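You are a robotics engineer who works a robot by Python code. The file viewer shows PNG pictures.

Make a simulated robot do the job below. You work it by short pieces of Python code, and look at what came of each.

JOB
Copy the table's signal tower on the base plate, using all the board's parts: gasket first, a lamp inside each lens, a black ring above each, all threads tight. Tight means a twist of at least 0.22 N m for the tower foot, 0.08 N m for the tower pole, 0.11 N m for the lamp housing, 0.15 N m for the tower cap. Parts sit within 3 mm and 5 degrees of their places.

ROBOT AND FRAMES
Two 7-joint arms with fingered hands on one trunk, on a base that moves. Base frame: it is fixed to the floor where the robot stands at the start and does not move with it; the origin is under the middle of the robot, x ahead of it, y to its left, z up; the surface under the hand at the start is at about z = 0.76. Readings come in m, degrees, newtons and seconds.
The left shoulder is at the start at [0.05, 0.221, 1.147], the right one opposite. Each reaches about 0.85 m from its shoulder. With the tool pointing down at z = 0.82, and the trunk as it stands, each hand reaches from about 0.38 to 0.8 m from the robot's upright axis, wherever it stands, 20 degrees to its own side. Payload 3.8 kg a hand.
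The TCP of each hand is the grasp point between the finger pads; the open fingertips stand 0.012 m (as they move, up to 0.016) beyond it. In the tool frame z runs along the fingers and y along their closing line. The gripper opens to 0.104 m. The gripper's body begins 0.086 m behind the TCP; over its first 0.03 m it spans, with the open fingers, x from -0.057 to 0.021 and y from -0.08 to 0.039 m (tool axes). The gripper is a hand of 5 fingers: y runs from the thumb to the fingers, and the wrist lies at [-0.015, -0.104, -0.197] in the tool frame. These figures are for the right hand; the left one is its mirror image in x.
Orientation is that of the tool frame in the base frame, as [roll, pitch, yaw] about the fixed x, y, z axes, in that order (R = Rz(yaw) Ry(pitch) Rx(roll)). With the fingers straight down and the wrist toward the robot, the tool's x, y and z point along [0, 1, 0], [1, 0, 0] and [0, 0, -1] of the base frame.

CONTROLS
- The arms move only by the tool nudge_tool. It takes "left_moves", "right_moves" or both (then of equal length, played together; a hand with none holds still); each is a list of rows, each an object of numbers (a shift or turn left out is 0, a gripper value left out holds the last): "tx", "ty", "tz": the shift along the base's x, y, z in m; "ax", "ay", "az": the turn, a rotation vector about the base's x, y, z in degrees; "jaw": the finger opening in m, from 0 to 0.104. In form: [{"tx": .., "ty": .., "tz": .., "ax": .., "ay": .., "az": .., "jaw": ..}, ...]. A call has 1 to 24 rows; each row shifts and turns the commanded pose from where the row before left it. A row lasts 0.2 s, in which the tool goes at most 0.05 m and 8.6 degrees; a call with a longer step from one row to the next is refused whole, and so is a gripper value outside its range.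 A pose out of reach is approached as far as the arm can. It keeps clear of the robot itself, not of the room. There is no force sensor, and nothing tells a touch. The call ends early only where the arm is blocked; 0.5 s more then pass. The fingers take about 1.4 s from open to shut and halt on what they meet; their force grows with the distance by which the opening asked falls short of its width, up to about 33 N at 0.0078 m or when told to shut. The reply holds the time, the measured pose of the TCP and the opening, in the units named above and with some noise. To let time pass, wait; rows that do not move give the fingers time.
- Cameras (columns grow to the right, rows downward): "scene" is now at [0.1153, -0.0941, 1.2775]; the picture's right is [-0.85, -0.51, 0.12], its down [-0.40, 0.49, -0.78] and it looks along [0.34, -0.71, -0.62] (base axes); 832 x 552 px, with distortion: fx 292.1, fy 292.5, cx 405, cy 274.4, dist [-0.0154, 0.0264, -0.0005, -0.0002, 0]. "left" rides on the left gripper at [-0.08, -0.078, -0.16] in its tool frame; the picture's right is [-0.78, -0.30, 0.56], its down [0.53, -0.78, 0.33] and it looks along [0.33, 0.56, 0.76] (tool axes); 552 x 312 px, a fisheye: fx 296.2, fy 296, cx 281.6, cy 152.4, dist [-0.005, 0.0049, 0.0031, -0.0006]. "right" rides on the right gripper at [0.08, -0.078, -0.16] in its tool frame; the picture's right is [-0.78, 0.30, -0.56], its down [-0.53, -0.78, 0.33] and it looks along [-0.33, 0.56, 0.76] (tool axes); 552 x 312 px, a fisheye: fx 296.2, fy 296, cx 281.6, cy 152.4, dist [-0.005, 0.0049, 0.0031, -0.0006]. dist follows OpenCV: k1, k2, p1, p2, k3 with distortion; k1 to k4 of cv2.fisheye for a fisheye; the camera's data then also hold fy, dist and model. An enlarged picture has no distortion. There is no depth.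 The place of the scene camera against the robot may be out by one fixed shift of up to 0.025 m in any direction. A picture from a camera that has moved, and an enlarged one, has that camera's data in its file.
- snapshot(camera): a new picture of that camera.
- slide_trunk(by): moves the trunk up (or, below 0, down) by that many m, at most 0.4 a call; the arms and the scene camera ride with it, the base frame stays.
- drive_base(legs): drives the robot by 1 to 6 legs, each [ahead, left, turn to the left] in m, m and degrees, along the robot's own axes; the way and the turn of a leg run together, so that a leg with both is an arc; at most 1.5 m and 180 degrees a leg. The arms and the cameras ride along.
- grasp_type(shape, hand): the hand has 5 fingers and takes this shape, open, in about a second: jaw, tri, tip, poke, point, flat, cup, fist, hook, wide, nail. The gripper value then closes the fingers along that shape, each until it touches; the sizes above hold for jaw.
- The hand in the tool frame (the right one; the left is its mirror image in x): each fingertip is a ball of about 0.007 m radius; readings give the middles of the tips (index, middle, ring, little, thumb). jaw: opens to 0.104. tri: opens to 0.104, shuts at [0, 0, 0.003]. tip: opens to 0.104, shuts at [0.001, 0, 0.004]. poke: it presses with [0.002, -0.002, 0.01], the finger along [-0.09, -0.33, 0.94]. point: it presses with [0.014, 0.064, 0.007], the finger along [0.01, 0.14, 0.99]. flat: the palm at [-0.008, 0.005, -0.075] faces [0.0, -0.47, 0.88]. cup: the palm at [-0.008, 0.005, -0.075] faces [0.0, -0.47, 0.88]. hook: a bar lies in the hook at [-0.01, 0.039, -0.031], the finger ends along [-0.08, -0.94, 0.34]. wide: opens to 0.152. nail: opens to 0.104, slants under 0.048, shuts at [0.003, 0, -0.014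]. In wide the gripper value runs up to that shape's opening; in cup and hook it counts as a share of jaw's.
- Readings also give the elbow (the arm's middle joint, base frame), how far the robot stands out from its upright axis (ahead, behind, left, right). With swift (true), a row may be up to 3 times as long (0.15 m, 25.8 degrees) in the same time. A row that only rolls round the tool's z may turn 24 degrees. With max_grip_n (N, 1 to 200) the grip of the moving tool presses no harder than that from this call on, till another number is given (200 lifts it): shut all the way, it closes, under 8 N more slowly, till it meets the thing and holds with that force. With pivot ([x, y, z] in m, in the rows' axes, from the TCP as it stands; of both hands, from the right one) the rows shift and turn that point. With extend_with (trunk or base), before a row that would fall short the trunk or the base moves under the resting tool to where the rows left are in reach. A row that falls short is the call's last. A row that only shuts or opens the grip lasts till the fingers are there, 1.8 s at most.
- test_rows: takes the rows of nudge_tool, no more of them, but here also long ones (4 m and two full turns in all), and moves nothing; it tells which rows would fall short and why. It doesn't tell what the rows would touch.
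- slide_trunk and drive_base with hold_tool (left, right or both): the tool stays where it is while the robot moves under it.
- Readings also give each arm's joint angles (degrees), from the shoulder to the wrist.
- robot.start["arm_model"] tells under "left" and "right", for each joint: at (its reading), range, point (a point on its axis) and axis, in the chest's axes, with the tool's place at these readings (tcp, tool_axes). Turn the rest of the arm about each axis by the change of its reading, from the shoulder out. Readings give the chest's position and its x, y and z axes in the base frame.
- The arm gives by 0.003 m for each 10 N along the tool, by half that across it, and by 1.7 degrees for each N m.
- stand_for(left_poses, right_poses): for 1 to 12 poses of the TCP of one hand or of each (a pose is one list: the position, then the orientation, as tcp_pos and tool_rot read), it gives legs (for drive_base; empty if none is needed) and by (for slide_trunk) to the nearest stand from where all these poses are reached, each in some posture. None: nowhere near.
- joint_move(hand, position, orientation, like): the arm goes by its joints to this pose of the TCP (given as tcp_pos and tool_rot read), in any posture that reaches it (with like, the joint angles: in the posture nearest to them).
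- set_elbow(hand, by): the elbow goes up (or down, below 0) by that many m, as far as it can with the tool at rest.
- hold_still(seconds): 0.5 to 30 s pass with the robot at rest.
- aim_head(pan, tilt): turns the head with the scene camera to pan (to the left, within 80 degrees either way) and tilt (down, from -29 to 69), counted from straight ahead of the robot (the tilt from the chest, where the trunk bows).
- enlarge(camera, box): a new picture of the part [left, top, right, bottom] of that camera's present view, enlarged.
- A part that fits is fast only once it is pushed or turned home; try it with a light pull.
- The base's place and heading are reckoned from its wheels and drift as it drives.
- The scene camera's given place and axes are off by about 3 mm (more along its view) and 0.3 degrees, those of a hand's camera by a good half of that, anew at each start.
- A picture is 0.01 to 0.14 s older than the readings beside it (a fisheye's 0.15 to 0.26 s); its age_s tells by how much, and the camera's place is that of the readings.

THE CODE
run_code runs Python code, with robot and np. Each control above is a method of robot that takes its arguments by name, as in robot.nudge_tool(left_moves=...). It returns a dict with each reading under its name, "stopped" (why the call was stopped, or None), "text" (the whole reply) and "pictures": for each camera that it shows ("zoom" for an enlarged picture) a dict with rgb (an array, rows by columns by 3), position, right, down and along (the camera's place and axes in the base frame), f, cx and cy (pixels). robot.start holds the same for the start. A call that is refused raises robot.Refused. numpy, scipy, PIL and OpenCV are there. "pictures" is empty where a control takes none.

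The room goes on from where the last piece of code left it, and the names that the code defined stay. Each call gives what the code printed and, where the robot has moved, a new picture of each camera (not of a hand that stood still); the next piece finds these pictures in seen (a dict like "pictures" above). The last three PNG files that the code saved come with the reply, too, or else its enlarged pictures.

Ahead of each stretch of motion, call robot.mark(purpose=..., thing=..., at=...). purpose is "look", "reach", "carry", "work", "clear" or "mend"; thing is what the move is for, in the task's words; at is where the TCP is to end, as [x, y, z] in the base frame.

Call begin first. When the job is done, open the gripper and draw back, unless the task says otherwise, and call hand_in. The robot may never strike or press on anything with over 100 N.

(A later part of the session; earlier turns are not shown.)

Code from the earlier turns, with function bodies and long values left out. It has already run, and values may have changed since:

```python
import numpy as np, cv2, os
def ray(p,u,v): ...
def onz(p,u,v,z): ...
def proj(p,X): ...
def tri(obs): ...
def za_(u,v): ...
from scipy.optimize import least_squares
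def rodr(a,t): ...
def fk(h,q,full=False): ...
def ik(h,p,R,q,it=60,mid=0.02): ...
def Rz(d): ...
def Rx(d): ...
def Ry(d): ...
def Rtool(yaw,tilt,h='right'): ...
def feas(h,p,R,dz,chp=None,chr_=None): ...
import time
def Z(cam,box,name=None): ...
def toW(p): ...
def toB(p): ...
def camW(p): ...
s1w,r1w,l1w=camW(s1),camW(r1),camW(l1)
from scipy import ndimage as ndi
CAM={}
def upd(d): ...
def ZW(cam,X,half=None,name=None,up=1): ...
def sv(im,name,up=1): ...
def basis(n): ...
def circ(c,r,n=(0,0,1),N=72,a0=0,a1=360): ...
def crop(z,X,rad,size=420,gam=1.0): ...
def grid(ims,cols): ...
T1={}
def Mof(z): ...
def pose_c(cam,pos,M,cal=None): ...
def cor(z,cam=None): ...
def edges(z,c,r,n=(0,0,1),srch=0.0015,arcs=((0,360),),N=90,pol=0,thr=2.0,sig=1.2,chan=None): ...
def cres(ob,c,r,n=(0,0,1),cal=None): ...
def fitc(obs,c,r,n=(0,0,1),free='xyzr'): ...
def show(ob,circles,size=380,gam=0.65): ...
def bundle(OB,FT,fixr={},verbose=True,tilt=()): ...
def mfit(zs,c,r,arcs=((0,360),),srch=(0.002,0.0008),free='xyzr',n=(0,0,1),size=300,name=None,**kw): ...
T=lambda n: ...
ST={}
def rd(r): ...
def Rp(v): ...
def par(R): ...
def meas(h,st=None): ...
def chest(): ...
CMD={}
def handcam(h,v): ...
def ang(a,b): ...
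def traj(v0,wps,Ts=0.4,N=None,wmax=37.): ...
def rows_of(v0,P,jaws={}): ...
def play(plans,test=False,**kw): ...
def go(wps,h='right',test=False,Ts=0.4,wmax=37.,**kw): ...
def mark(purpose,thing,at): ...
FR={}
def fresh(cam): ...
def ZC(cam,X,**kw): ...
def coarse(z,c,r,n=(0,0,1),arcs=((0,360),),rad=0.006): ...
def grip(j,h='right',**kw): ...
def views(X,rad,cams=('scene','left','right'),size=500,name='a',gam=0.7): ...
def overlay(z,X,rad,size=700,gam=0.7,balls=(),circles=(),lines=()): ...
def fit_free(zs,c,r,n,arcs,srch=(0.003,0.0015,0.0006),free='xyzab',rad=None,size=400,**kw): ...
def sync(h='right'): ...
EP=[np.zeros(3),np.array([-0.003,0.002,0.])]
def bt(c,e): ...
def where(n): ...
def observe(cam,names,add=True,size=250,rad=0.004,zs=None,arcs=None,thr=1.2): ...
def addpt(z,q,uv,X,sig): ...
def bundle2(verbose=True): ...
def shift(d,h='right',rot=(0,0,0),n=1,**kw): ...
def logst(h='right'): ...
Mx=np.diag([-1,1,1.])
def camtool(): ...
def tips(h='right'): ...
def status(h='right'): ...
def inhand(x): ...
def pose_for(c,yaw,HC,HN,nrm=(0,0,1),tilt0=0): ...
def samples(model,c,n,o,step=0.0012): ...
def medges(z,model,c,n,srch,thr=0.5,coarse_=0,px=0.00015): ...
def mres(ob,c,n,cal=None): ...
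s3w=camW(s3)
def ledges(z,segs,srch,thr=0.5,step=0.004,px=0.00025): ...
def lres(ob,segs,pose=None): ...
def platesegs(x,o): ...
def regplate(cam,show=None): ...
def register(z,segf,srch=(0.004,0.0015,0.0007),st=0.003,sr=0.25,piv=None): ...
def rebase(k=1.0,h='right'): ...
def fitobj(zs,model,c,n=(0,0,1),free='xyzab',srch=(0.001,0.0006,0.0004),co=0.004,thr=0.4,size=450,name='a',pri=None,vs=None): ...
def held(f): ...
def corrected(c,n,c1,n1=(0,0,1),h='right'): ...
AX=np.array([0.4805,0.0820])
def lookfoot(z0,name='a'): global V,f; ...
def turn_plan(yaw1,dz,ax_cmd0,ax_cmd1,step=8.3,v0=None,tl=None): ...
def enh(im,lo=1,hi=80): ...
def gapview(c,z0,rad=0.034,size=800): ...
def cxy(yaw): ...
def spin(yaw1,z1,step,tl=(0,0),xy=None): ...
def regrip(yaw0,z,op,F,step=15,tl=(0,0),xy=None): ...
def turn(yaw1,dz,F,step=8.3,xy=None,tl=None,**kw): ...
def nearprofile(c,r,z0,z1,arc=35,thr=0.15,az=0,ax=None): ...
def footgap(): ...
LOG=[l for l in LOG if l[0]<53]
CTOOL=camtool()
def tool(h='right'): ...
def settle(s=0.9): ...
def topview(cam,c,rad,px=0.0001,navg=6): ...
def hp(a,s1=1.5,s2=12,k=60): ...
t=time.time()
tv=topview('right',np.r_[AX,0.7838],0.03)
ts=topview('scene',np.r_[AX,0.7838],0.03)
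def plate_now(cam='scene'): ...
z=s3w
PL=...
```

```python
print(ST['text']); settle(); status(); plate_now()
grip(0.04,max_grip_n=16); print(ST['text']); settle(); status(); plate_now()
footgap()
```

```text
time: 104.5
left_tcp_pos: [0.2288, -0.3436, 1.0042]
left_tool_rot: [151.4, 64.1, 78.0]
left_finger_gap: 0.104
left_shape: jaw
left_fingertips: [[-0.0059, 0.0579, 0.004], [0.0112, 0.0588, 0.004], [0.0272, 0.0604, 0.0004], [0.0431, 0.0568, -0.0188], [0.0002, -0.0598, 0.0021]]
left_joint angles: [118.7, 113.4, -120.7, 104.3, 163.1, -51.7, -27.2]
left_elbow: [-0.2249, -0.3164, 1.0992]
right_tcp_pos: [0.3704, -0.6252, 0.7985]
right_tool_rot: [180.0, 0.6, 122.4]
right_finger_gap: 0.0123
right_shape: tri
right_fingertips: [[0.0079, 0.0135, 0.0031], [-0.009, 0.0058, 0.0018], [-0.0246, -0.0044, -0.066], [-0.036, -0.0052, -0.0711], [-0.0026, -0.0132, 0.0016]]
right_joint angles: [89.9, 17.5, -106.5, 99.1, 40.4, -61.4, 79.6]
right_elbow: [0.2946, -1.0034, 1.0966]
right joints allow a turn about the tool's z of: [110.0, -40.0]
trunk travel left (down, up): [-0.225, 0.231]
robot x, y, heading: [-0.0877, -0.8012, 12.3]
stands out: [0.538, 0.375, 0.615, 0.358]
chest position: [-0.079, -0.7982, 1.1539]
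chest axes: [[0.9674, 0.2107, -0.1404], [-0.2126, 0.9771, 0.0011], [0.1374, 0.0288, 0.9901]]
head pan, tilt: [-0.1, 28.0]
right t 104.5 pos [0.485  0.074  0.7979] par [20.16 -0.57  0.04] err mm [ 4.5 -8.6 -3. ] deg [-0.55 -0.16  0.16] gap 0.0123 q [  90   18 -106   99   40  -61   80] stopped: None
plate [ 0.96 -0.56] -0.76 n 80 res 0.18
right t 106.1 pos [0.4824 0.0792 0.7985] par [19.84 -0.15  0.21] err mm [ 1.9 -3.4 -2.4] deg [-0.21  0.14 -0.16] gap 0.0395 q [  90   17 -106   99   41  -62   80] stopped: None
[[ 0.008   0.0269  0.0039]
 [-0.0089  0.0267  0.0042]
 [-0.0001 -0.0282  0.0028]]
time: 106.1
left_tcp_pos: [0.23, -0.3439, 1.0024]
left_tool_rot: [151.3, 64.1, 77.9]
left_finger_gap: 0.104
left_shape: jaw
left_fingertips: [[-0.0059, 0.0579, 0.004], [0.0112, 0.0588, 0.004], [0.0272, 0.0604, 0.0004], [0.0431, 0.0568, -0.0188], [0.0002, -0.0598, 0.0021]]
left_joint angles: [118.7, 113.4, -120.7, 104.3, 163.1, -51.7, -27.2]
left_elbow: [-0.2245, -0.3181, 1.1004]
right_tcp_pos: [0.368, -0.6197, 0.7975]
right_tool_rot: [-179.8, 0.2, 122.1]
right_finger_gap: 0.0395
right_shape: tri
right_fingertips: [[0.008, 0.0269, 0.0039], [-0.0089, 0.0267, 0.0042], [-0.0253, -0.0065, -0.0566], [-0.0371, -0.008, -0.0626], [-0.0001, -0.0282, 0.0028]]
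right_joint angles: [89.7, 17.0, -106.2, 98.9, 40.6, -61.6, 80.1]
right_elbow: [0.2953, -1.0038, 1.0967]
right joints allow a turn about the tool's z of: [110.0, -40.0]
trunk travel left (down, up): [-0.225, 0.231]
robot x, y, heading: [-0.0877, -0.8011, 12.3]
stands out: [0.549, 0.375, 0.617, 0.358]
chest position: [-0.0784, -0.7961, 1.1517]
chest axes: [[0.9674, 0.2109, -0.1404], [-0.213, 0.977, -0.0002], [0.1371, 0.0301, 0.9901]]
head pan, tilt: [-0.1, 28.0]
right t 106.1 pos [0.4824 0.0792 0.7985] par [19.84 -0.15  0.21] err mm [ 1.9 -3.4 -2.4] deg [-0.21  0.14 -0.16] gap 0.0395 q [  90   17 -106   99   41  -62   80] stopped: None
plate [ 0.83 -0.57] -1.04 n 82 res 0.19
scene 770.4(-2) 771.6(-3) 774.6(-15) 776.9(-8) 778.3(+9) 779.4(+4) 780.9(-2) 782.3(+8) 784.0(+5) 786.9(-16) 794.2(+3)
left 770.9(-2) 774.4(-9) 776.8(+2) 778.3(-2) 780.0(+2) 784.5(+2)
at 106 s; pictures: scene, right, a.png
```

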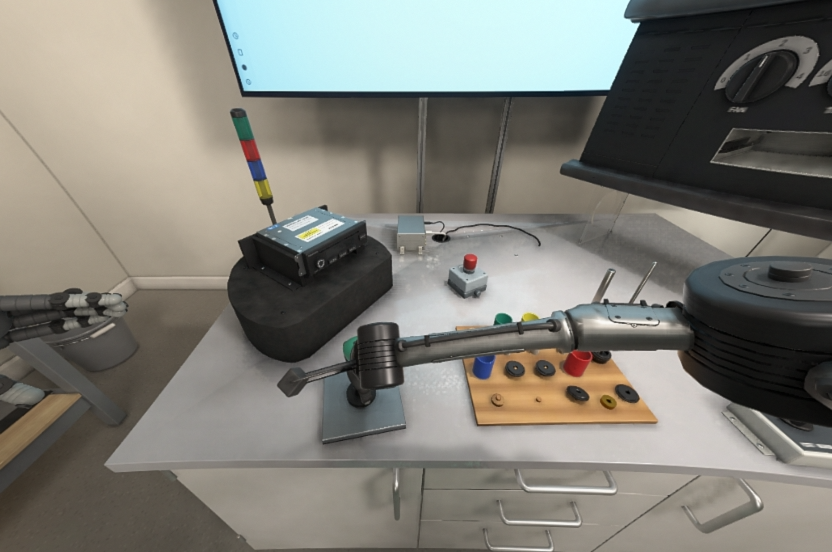

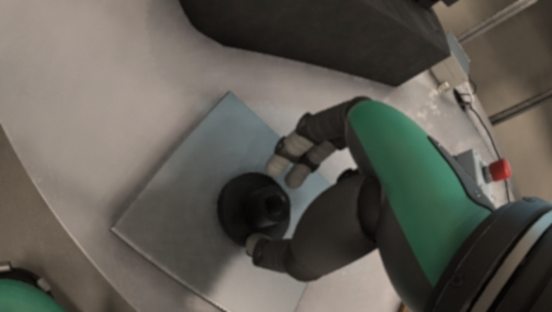

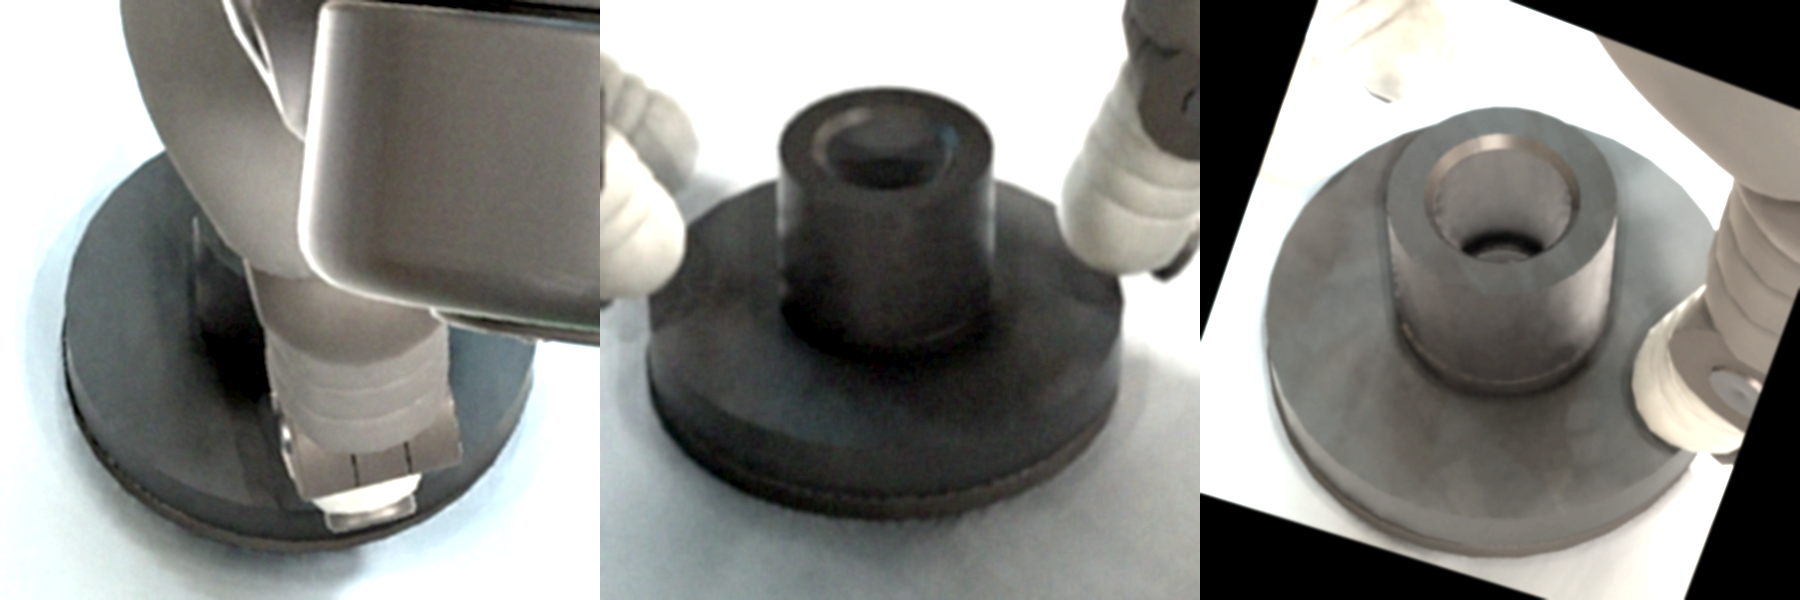

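```python
PL=plate_now(); z=ZC('scene',[*PL[:2],0.77],half=50); _,im=register(z,lambda o:platesegs(PL,o),srch=(0.002,0.0007),st=0.0001,sr=0.02); sv(im,'b')
V=views([*AX,0.79],0.045,name=None)
MF2=[('c',0.0064,0.027,((95,265),)),('c',0.0279,0.008,((-70,70),(120,240))),('c',0.0279,0.0117,((110,250),)),('s',0.0117,0.009,0.026)]
f=fitobj([V['right']],MF2,[*AX,0.777],free='xyz',co=0.003,name=None,thr=0.3); held(f)
g=fitobj([V['scene'],V['left']],MF2,[*AX,0.777],free='xyz',co=0.003,name=None,thr=0.3,vs=dict(scene=0.0002,left=0.001))
sv(grid(f['ims']+g['ims'],3),'a')
```

```text
plate [ 0.85 -0.6 ] -0.99 n 77 res 0.18
reg scene [-0.02  0.   -0.01] [0.    0.007 0.001] n [14 30 28 21] res 0.26
fit [0.4797 0.0821 0.7784] lean deg [0. 0.] right n114 r0.08 d[-0.  0.  0.]
in hand [ 3.68 -1.58 20.09] [-0.0026 -0.0036 -1.    ]
fit [0.4808 0.0821 0.7765] lean deg [0. 0.] scene n85 r0.14 d[-0.1  0.  -0. ] | left n95 r0.10 d[ 1.7 -0.2  1.2]
at 106 s; pictures: b.png, a.png
```

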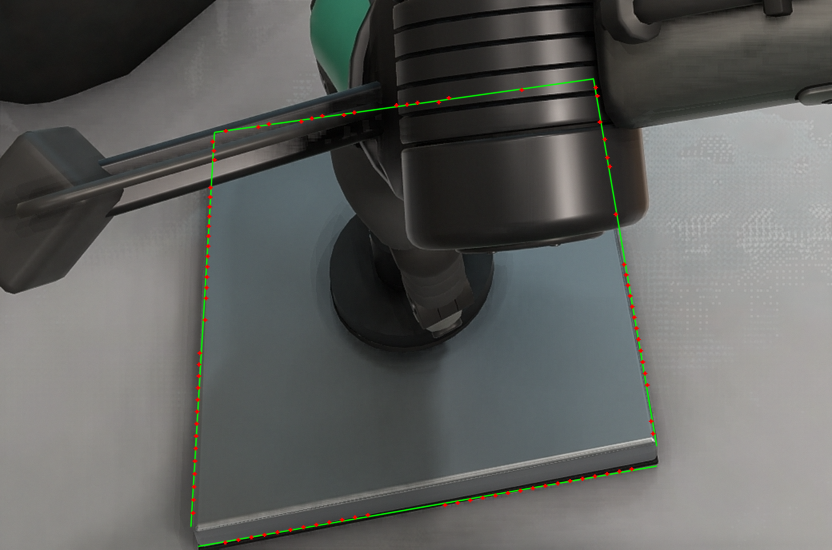

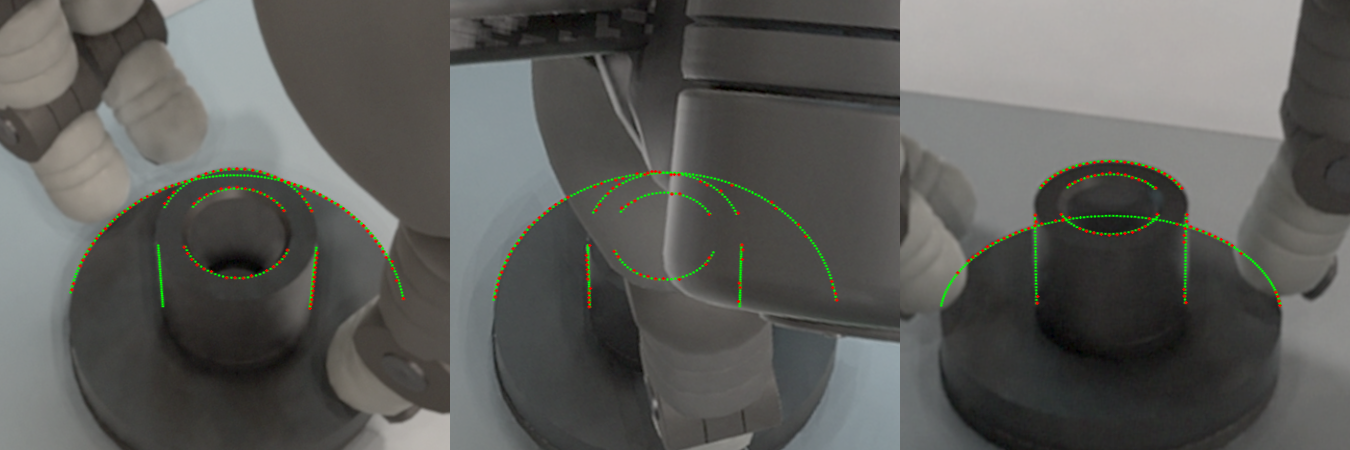

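```python
PL[:3]=[0.4804,0.0818,10.49]
def plate_now(cam='scene'):
    z=ZC(cam,[*PL[:2],0.77],half=52 if cam=='scene' else 62); best=None
    for ss in ((0.0008,0.0005),(0.002,0.0008,0.0005),(0.005,0.002,0.0008,0.0005)):
        x=PL.copy()
        for s_ in ss:
            ob=ledges(z,platesegs(x,z['position']),s_,thr=1.0)
            def f(v):
                y=x.copy(); y[:3]=v; return lres(ob,platesegs(y,z['position']))*1e3
            x[:3]=least_squares(f,x[:3],loss='cauchy',f_scale=max(0.1,s_*200),x_scale=[1e-3,1e-3,1]).x
        sc_=(np.abs(f(x[:3]))<0.12).sum()
        if best is None or sc_>best[0]: best=(sc_,x)
    x=best[1]; print('plate',((x[:2]-PL[:2])*1e3).round(2),round(x[2]-PL[2],2),'inliers',best[0]); return x
plate_now()
rebase(); v=CMD['right'][:6].copy(); v[3:]=[20,0,0]; CMD['right'][:6]=v
A0=v[:2]+[-0.0018,0.0025]
P=np.array([np.r_[A0,v[2]+0.001,v[3:]]]*2); rows=rows_of(v,P); rows[1]={'jaw':0.0}
mark('work','tower foot',P[-1])
rd(robot.nudge_tool(right_moves=rows,max_grip_n=28)); CMD['right'][:6]=P[-1]; status(); print(np.array(ST['right_fingertips'])[[0,1,4]]); plate_now()
for y in (10,0):
    turn(y,0,28,step=5,xy=lambda y:A0); x=plate_now()
    if abs(x[2]-PL[2])>1.5: break
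footgap()
```

```text
plate [0.2 0. ] 0.02 inliers 65
right t 107.8 pos [0.4804 0.0808 0.7991] par [19.91 -0.03  0.37] err mm [-0.2 -0.9 -0.4] deg [-0.16  0.34 -0.09] gap 0.0177 q [  90   17 -106   99   41  -62   80] stopped: None
[[ 0.0097  0.0134  0.003 ]
 [-0.0103  0.0139  0.003 ]
 [ 0.0008 -0.0171  0.0017]]
plate [ 0.13 -0.05] 0.02 inliers 63
right t 108.9 pos [0.4804 0.0822 0.8002] par [10.17 -0.23 -0.2 ] err mm [-0.3  0.4  0.8] deg [-0.19 -0.24  0.18] gap 0.0131 q [  89   14 -106   98   40  -70   90] stopped: None
[[ 0.0098  0.0133  0.0031]
 [-0.0088  0.0134  0.0038]
 [-0.002  -0.0162  0.0016]]
plate [ 0.19 -0.07] 0.03 inliers 76
right t 109.8 pos [0.4796 0.0828 0.8005] par [0.37 0.09 0.16] err mm [-1.1  1.1  1. ] deg [0.09 0.16 0.37] gap 0.0132 q [  88   11 -104   96   40  -77   97] stopped: None
[[ 0.0076  0.0117  0.003 ]
 [-0.0085  0.0138  0.0033]
 [-0.0035 -0.0166  0.0024]]
plate [ 0.12 -0.04] 0.03 inliers 67
scene 771.2(-3) 774.4(-25) 776.8(-7) 778.1(+3) 783.8(+11) 789.5(-2)
left 770.4(-2) 771.2(-2) 772.1(-2) 774.2(-8) 776.8(+2) 778.1(-2) 785.2(+2)
at 110 s; pictures: scene, right, a.png
```

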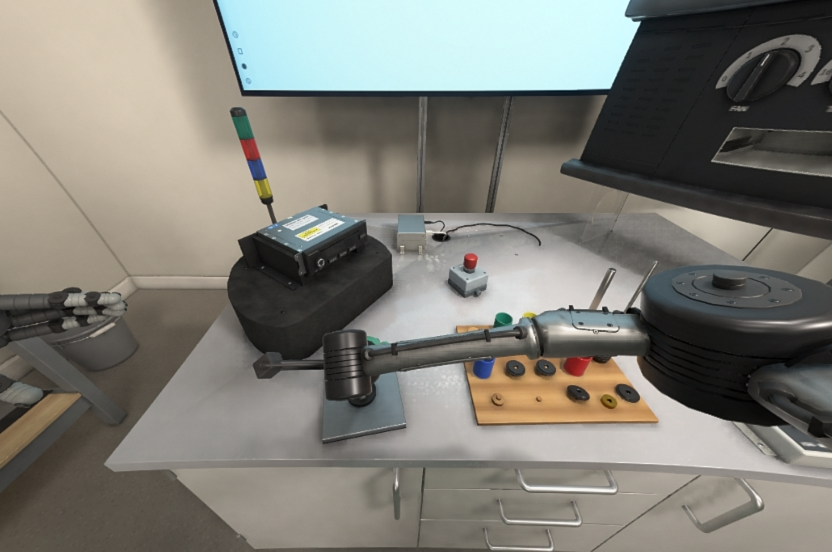

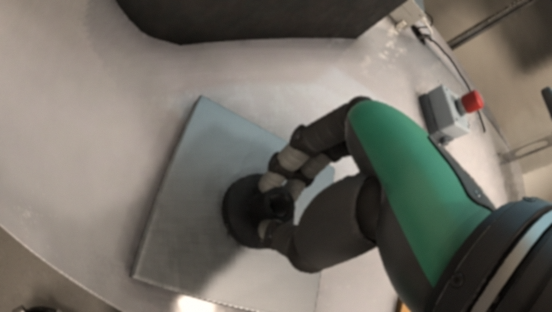

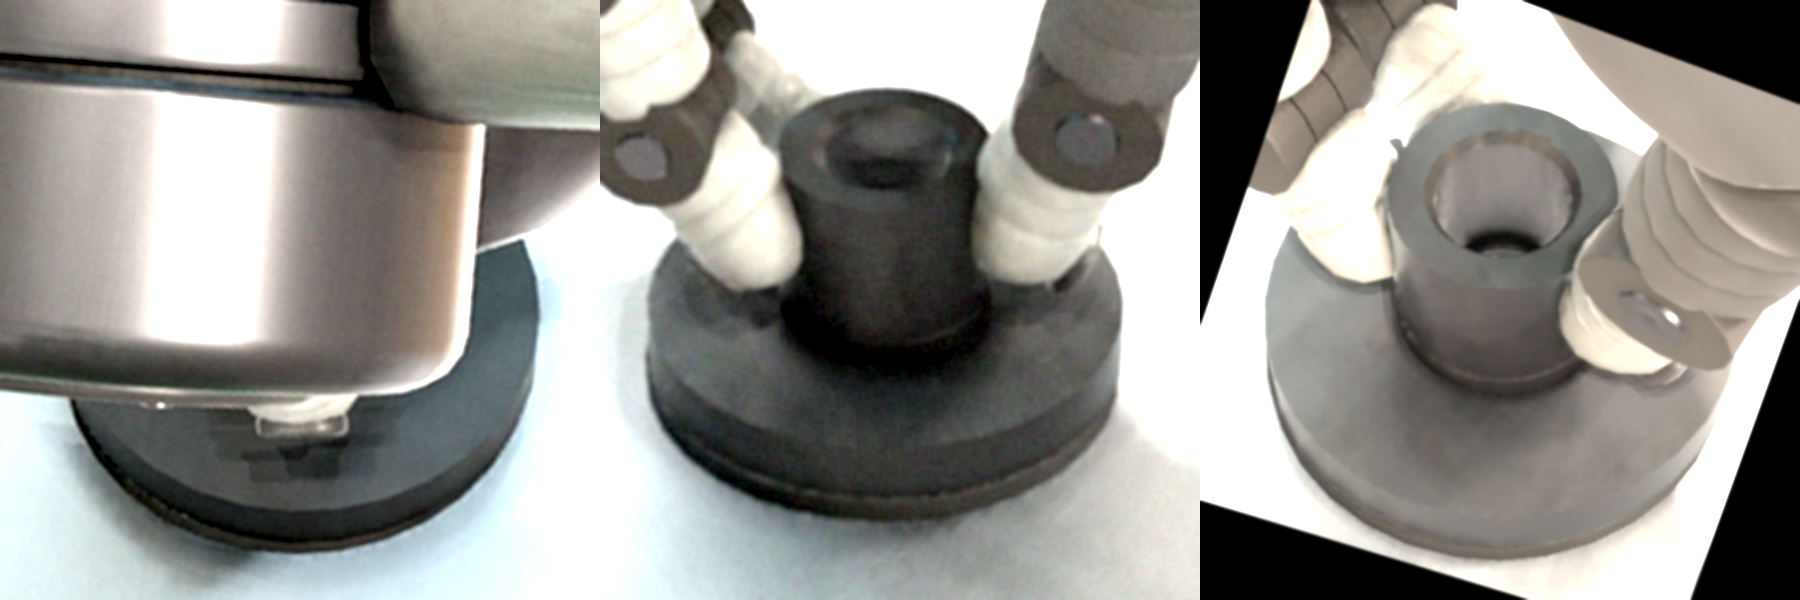

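```python
for y in (-10,-20):
    turn(y,0,28,step=5,xy=lambda y:A0); x=plate_now()
    if abs(x[2]-PL[2])>1.5: break
footgap()
```

```text
right t 110.9 pos [0.4809 0.0812 0.7994] par [-9.73 -0.02 -0.12] err mm [ 0.2 -0.5 -0. ] deg [-0.04 -0.11  0.27] gap 0.0126 q [  87    8 -103   93   41  -84  105] stopped: None
[[ 0.009   0.0111  0.003 ]
 [-0.0057  0.0139  0.0049]
 [-0.0051 -0.0156  0.0025]]
plate [ 0.17 -0.18] 0.0 inliers 70
right t 112.0 pos [0.4783 0.0772 0.7992] par [-19.68  -0.44   0.13] err mm [-2.4 -4.5 -0.3] deg [-0.38  0.27  0.32] gap 0.0131 q [  85    5 -102   89   42  -90  111] stopped: None
[[ 0.0068  0.0142  0.0036]
 [-0.0097  0.008   0.0018]
 [-0.0004 -0.0162  0.0024]]
plate [0.17 0.13] 0.03 inliers 79
scene 771.7(-3) 774.7(-17) 776.9(-8) 778.0(+3) 783.9(+5)
left 772.6(-3) 774.9(-12) 777.3(+3) 778.3(-4) 779.7(+2) 785.4(+2)
at 112 s; pictures: scene, right, a.png
```

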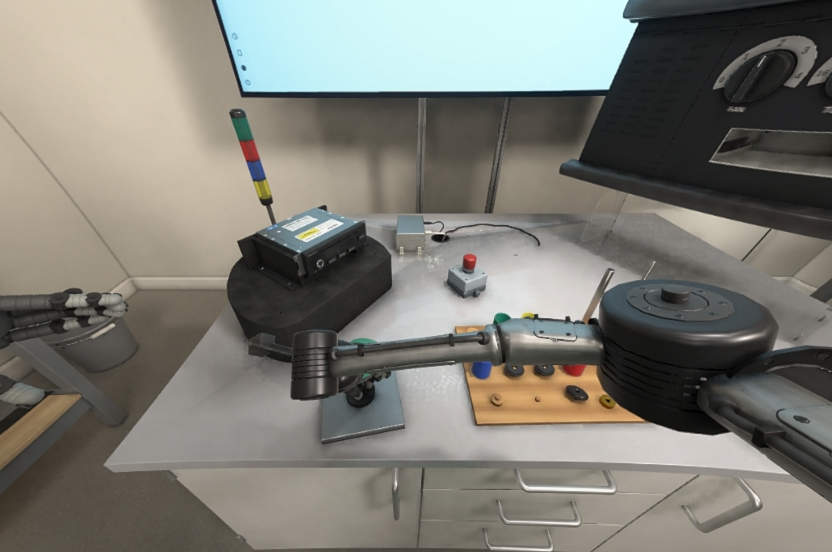

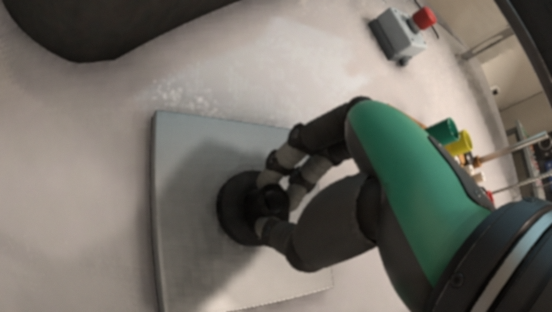

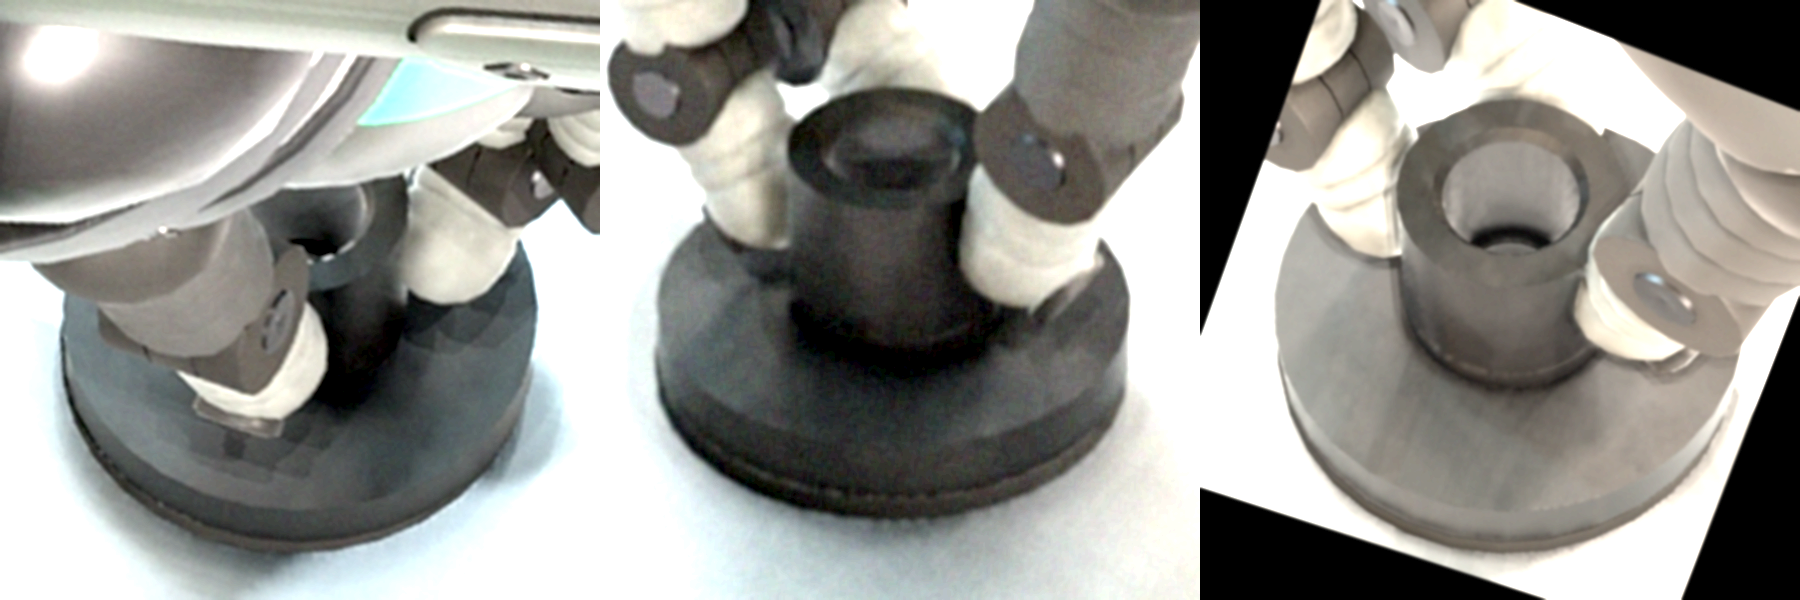

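```python
grip(0.068,max_grip_n=20)
v=CMD['right'][:6].copy(); mark('work','tower foot',[*AX,0.785])
go([(np.r_[A0,0.785,15,0,0],0.7,None)],Ts=0.4)
V=views([*AX,0.785],0.05,name='b',size=600)
f=fitobj([V['right']],MF2,[*AX,0.777],free='xy',co=0.003,name=None,thr=0.3); held(f); print(tips()[[0,1,4]])
```

```text
right t 113.8 pos [0.4806 0.0814 0.8005] par [-19.9   -0.34   0.15] err mm [-0.  -0.3  1.1] deg [-0.27  0.26  0.1 ] gap 0.07 q [  85    4 -101   89   42  -90  111] stopped: None
[[ 0.0091  0.0406  0.0041]
 [-0.0083  0.0413  0.0038]
 [ 0.0001 -0.0426  0.0033]]
right t 115.5 pos [0.4807 0.0813 0.7859] par [15.07 -0.3   0.08] err mm [ 0.1 -0.4  0.9] deg [-0.31  0.    0.07] gap 0.0698 q [  89   15 -108   98   39  -64   86] stopped: None
fit [0.4807 0.0815 0.777 ] lean deg [0. 0.] right n87 r0.10 d[ 0. -0. -0.]
in hand [0.24 0.02 8.85] [-0.0052 -0.0014 -1.    ]
[[0.5175 0.1006 0.7816]
 [0.5227 0.084  0.782 ]
 [0.4395 0.0703 0.7826]]
at 116 s; pictures: scene, right, b.png
```

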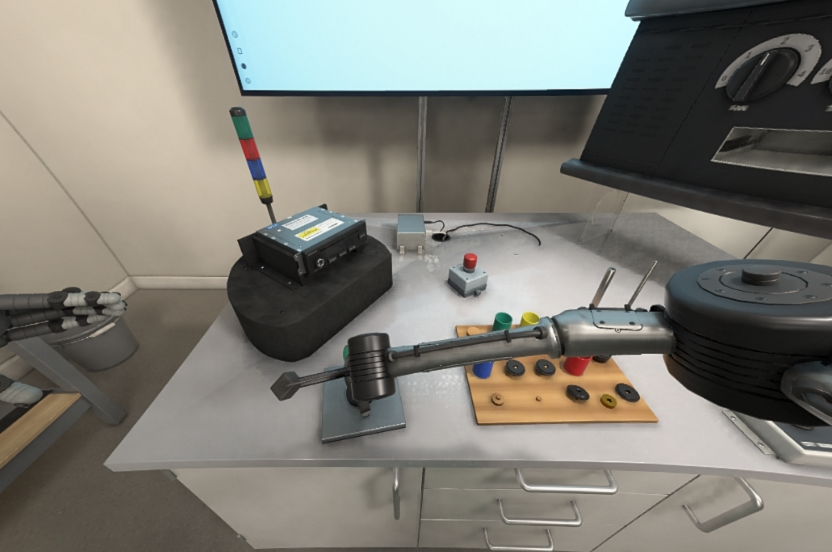

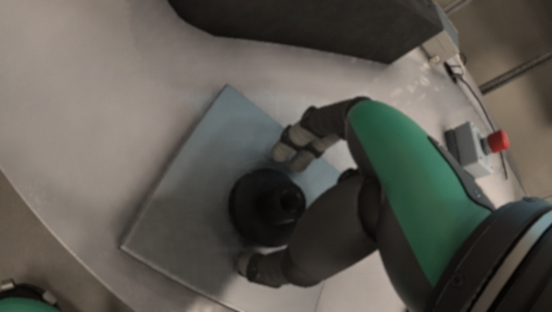

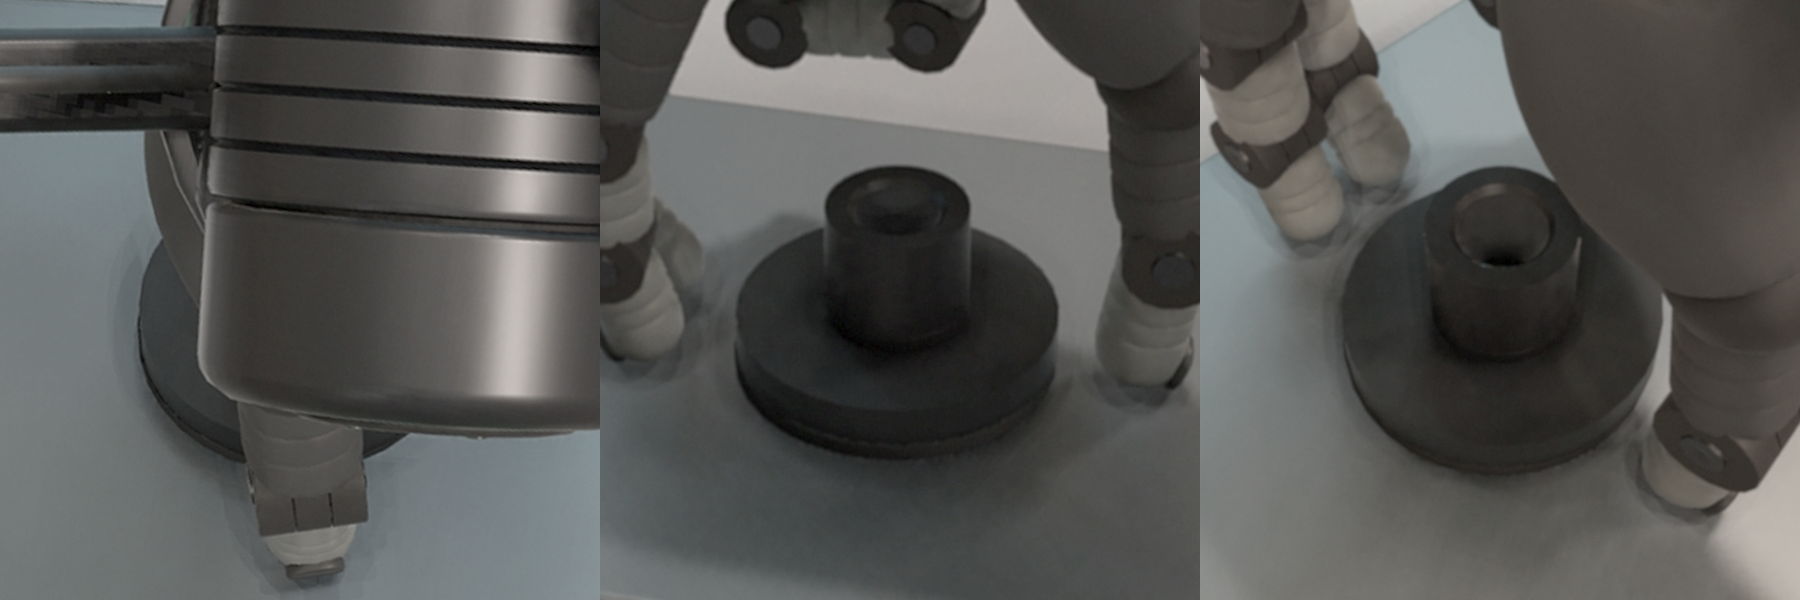

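```python
v=CMD['right'][:6].copy(); P=np.array([v+[0,0,-0.001,0,0,0]]*2); rows=rows_of(v,P); rows[1]={'jaw':0.0}
rd(robot.nudge_tool(right_moves=rows,max_grip_n=20)); CMD['right'][:6]=P[-1]; status(); print(np.array(ST['right_fingertips'])[[0,1,4]])
for y in (7,-1):
    turn(y,0,20,step=4,xy=lambda y:A0); x=plate_now()
    if abs(x[2]-PL[2])>1.5: break
V=views([*AX,0.785],0.05,name='b',size=600)
```

```text
right t 116.8 pos [0.4824 0.0801 0.7871] par [15.03 -0.28 -0.03] err mm [ 1.8 -1.6  3.1] deg [-0.26 -0.1   0.03] gap 0.0533 q [  89   15 -107   98   39  -64   86] stopped: None
[[ 0.009   0.03    0.0036]
 [-0.0089  0.0338  0.0043]
 [-0.0005 -0.0365  0.0035]]
right t 117.9 pos [0.4807 0.0821 0.7865] par [7.38 0.05 0.16] err mm [0.1 0.4 2.5] deg [0.03 0.16 0.38] gap 0.0442 q [  88   13 -106   96   38  -70   92] stopped: None
[[ 0.0092  0.0274  0.0046]
 [-0.0089  0.029   0.0027]
 [-0.0006 -0.032   0.0028]]
plate [ 0.09 -0.06] 0.01 inliers 79
right t 119.1 pos [0.4808 0.0842 0.7856] par [-0.32 -0.09  0.13] err mm [0.2 2.5 1.6] deg [-0.09  0.13  0.68] gap 0.0418 q [  86   10 -105   94   38  -76   98] stopped: None
[[ 0.0097  0.0275  0.0037]
 [-0.0068  0.0292  0.0045]
 [-0.0029 -0.0322  0.0031]]
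plate [-0.07  1.  ] 0.03 inliers 61
at 119 s; pictures: scene, right, b.png
```

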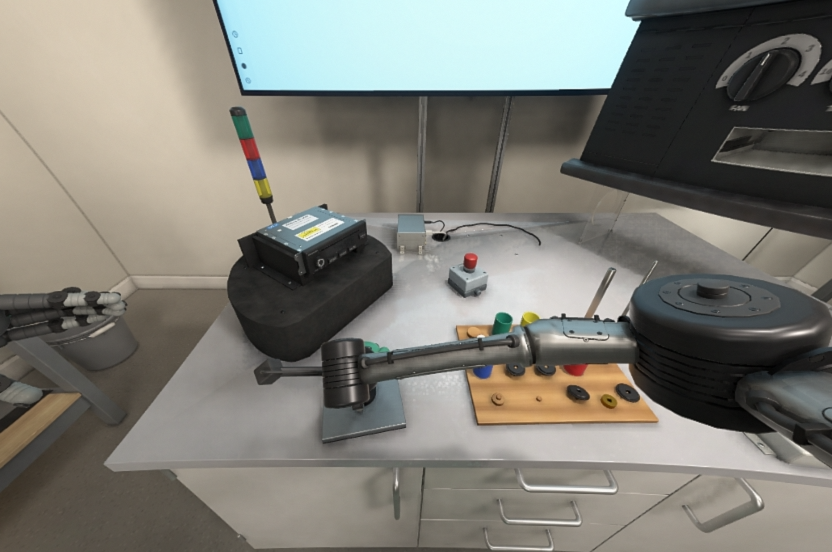

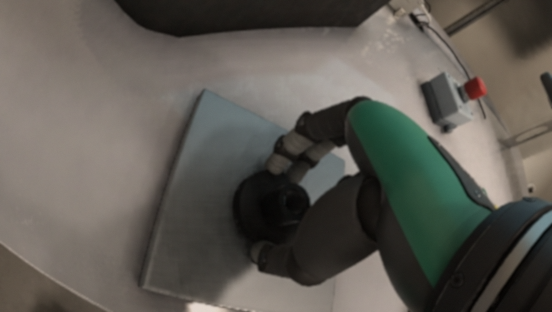

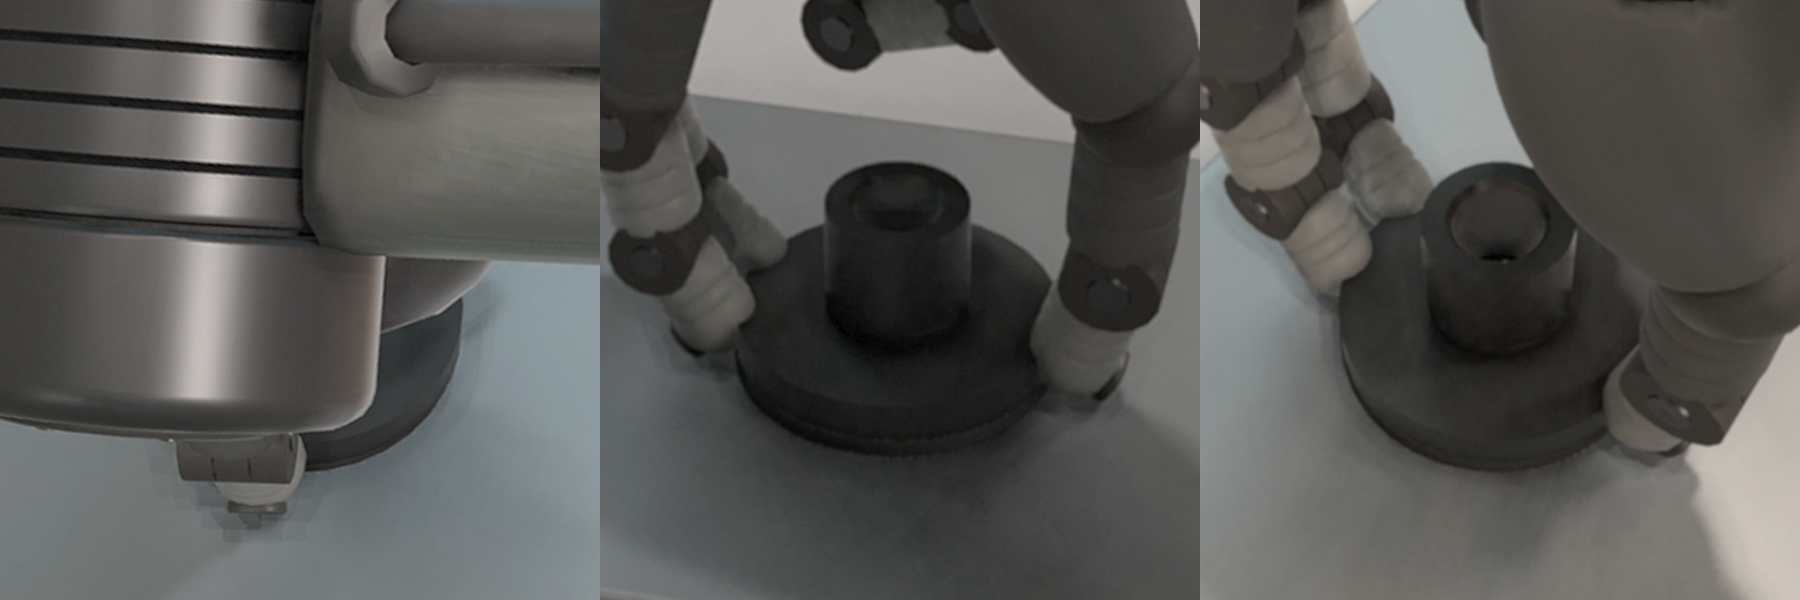

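```python
turn(-9,0,20,step=4,xy=lambda y:A0); x=plate_now()
mark('clear','tower foot',[*AX,0.80])
grip(0.066,max_grip_n=20); plate_now()
for c in ('scene','left'): nearprofile(c,0.027,0.770,0.795)
print('pole',tri([(cor(s1w),578,60),(cor(dict(l1w,cam='left')),277,27)]))
```

```text
right t 120.0 pos [0.4814 0.0837 0.7855] par [-7.75 -0.18 -0.27] err mm [0.7 2.  1.5] deg [-0.22 -0.24  1.25] gap 0.0413 q [  86    8 -104   92   39  -81  104] stopped: None
[[ 0.0089  0.0263  0.0039]
 [-0.008   0.03    0.0036]
 [-0.0009 -0.0318  0.0029]]
plate [ 0.18 -0.1 ] 0.0 inliers 63
right t 121.7 pos [0.4799 0.0833 0.7863] par [-8.94 -0.38 -0.13] err mm [-0.8  1.6  2.3] deg [-0.39 -0.07  0.06] gap 0.0698 q [  85    7 -104   92   39  -82  104] stopped: None
[[ 0.0089  0.0392  0.0039]
 [-0.0099  0.0446  0.004 ]
 [ 0.0001 -0.0405  0.0023]]
plate [ 0.2  -0.08] -0.01 inliers 64
scene 770.8(-2) 774.6(-15) 776.7(-5) 777.9(+3) 783.8(+3)
left 770.7(-2) 773.3(-13) 775.7(+3) 776.7(-5) 777.9(+2) 783.6(+3) 792.6(-2)
pole (array([ 0.6369, -0.4026,  0.9411]), [0.0002783510514601818, 0.0002783510514603007])
at 122 s; pictures: scene, right, 548_zoom.png, 549_zoom.png, 551_zoom.png
```

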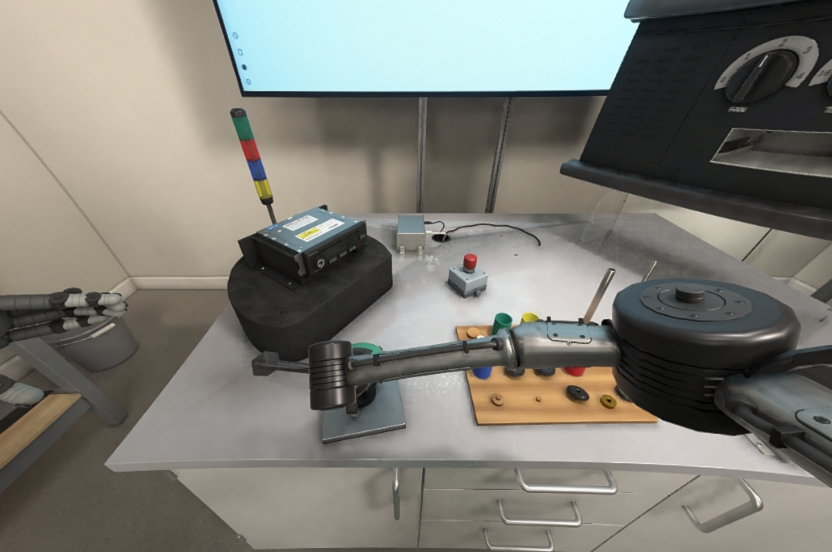

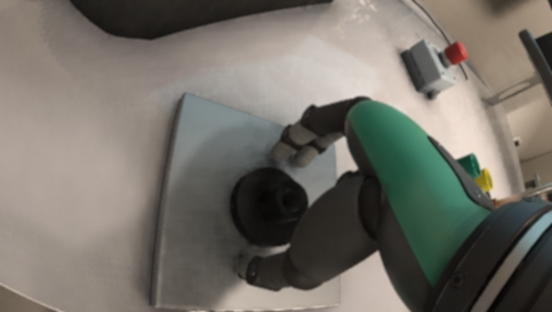

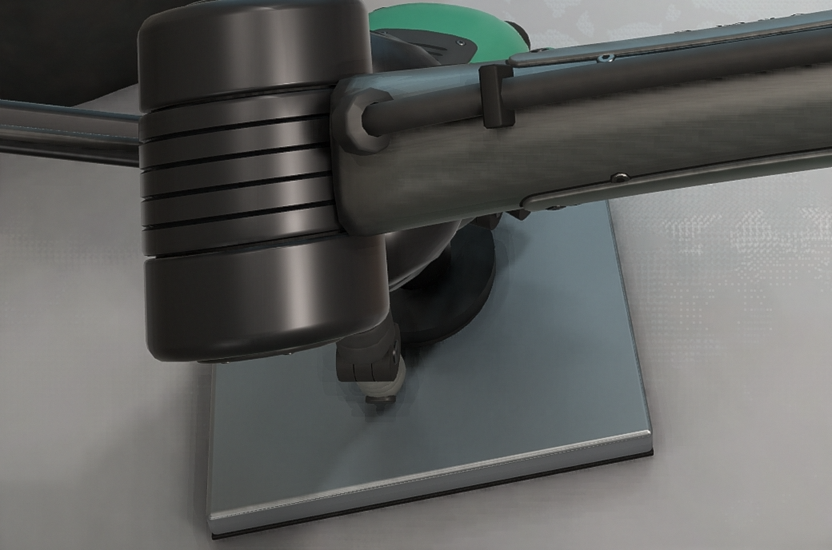

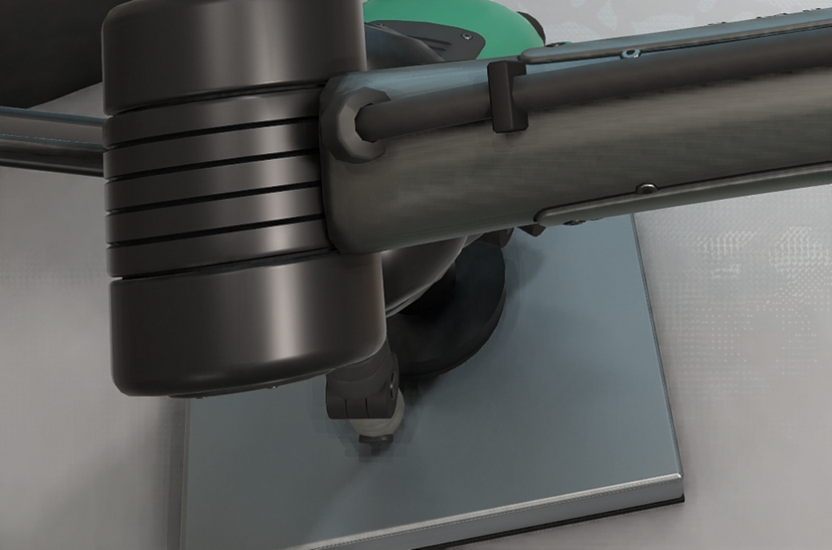

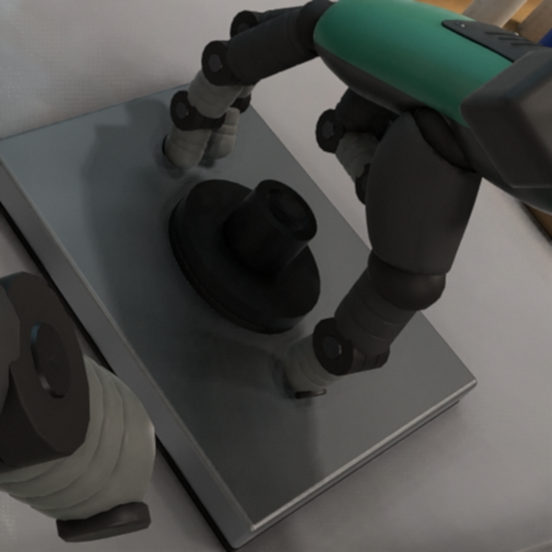

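```python
MP=[('s',0.0066,-0.135,-0.004),('c',0,0.0056,((100,260),))]
zsP=ZC('scene',[0.635,-0.401,0.87],half=48)
f=fitobj([T1['pole']['scene'],T1['pole']['left'],T1['pole']['right']],([('s',0.0066,-0.05,-0.004),('c',0,0.0056,((100,260),))],)*2+([('s',0.0066,-0.05,-0.004,(1,))],),[0.6369,-0.4026,0.9411],co=0.002,name='b',size=500)
PO=bt(f['c'],EP[-1]); print('pole top now',PO,f['n'])
g=fitobj([zsP],MP,PO,f['n'],co=0.003,pri=[.001,.001,.0005,.01,.01],size=700)
RODB=where('housing'); print(RODB, tri([(cor(s1w),707,36),(cor(r1w),535,199)]))
rebase()
v=CMD['right'][:6].copy()
HP=np.r_[PO[:2],0.975,45,0,0]
wp=[(v+[0,0,0.05,3,0,0],0.6,None),(np.r_[0.55,-0.18,0.99,28,0,0],1,0.034),(np.r_[PO[0],PO[1]+0.03,1.005,45,0,0],1,None),(HP,0.5,None)]
go(wp+[(np.r_[PO[:2],0.925,45,0,0],0.3,None)],test=True)
```

```text
fit [ 0.633  -0.3994  0.9454] lean deg [-0.04  0.03] scene n93 r0.10 d[-0. -0.  0.] | left n91 r0.04 d[ 0.2  0.3 -0. ] | right n38 r0.00 d[ 0.  -0.9  0. ]
pole top now [ 0.6313 -0.3973  0.9454] [-0.0007  0.0005  1.    ]
fit [ 0.6312 -0.3974  0.9456] lean deg [ 0.07 -0.02] scene n95 r0.07 d[-0. -0.  0.]
[ 0.562  -0.3992  0.7893] (array([ 0.5629, -0.4003,  1.0076]), [0.0005881394825948246, 0.0005881394825948164])
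23 rows: every row is in reach
right fingertips at the last pose, as now bent (base frame): [[0.628, -1.017, 0.919], [0.647, -1.022, 0.919], [0.632, -1.074, 0.979], [0.642, -1.082, 0.985], [0.593, -1.089, 0.92]]
at 122 s; pictures: scene, b.png, a.png
```

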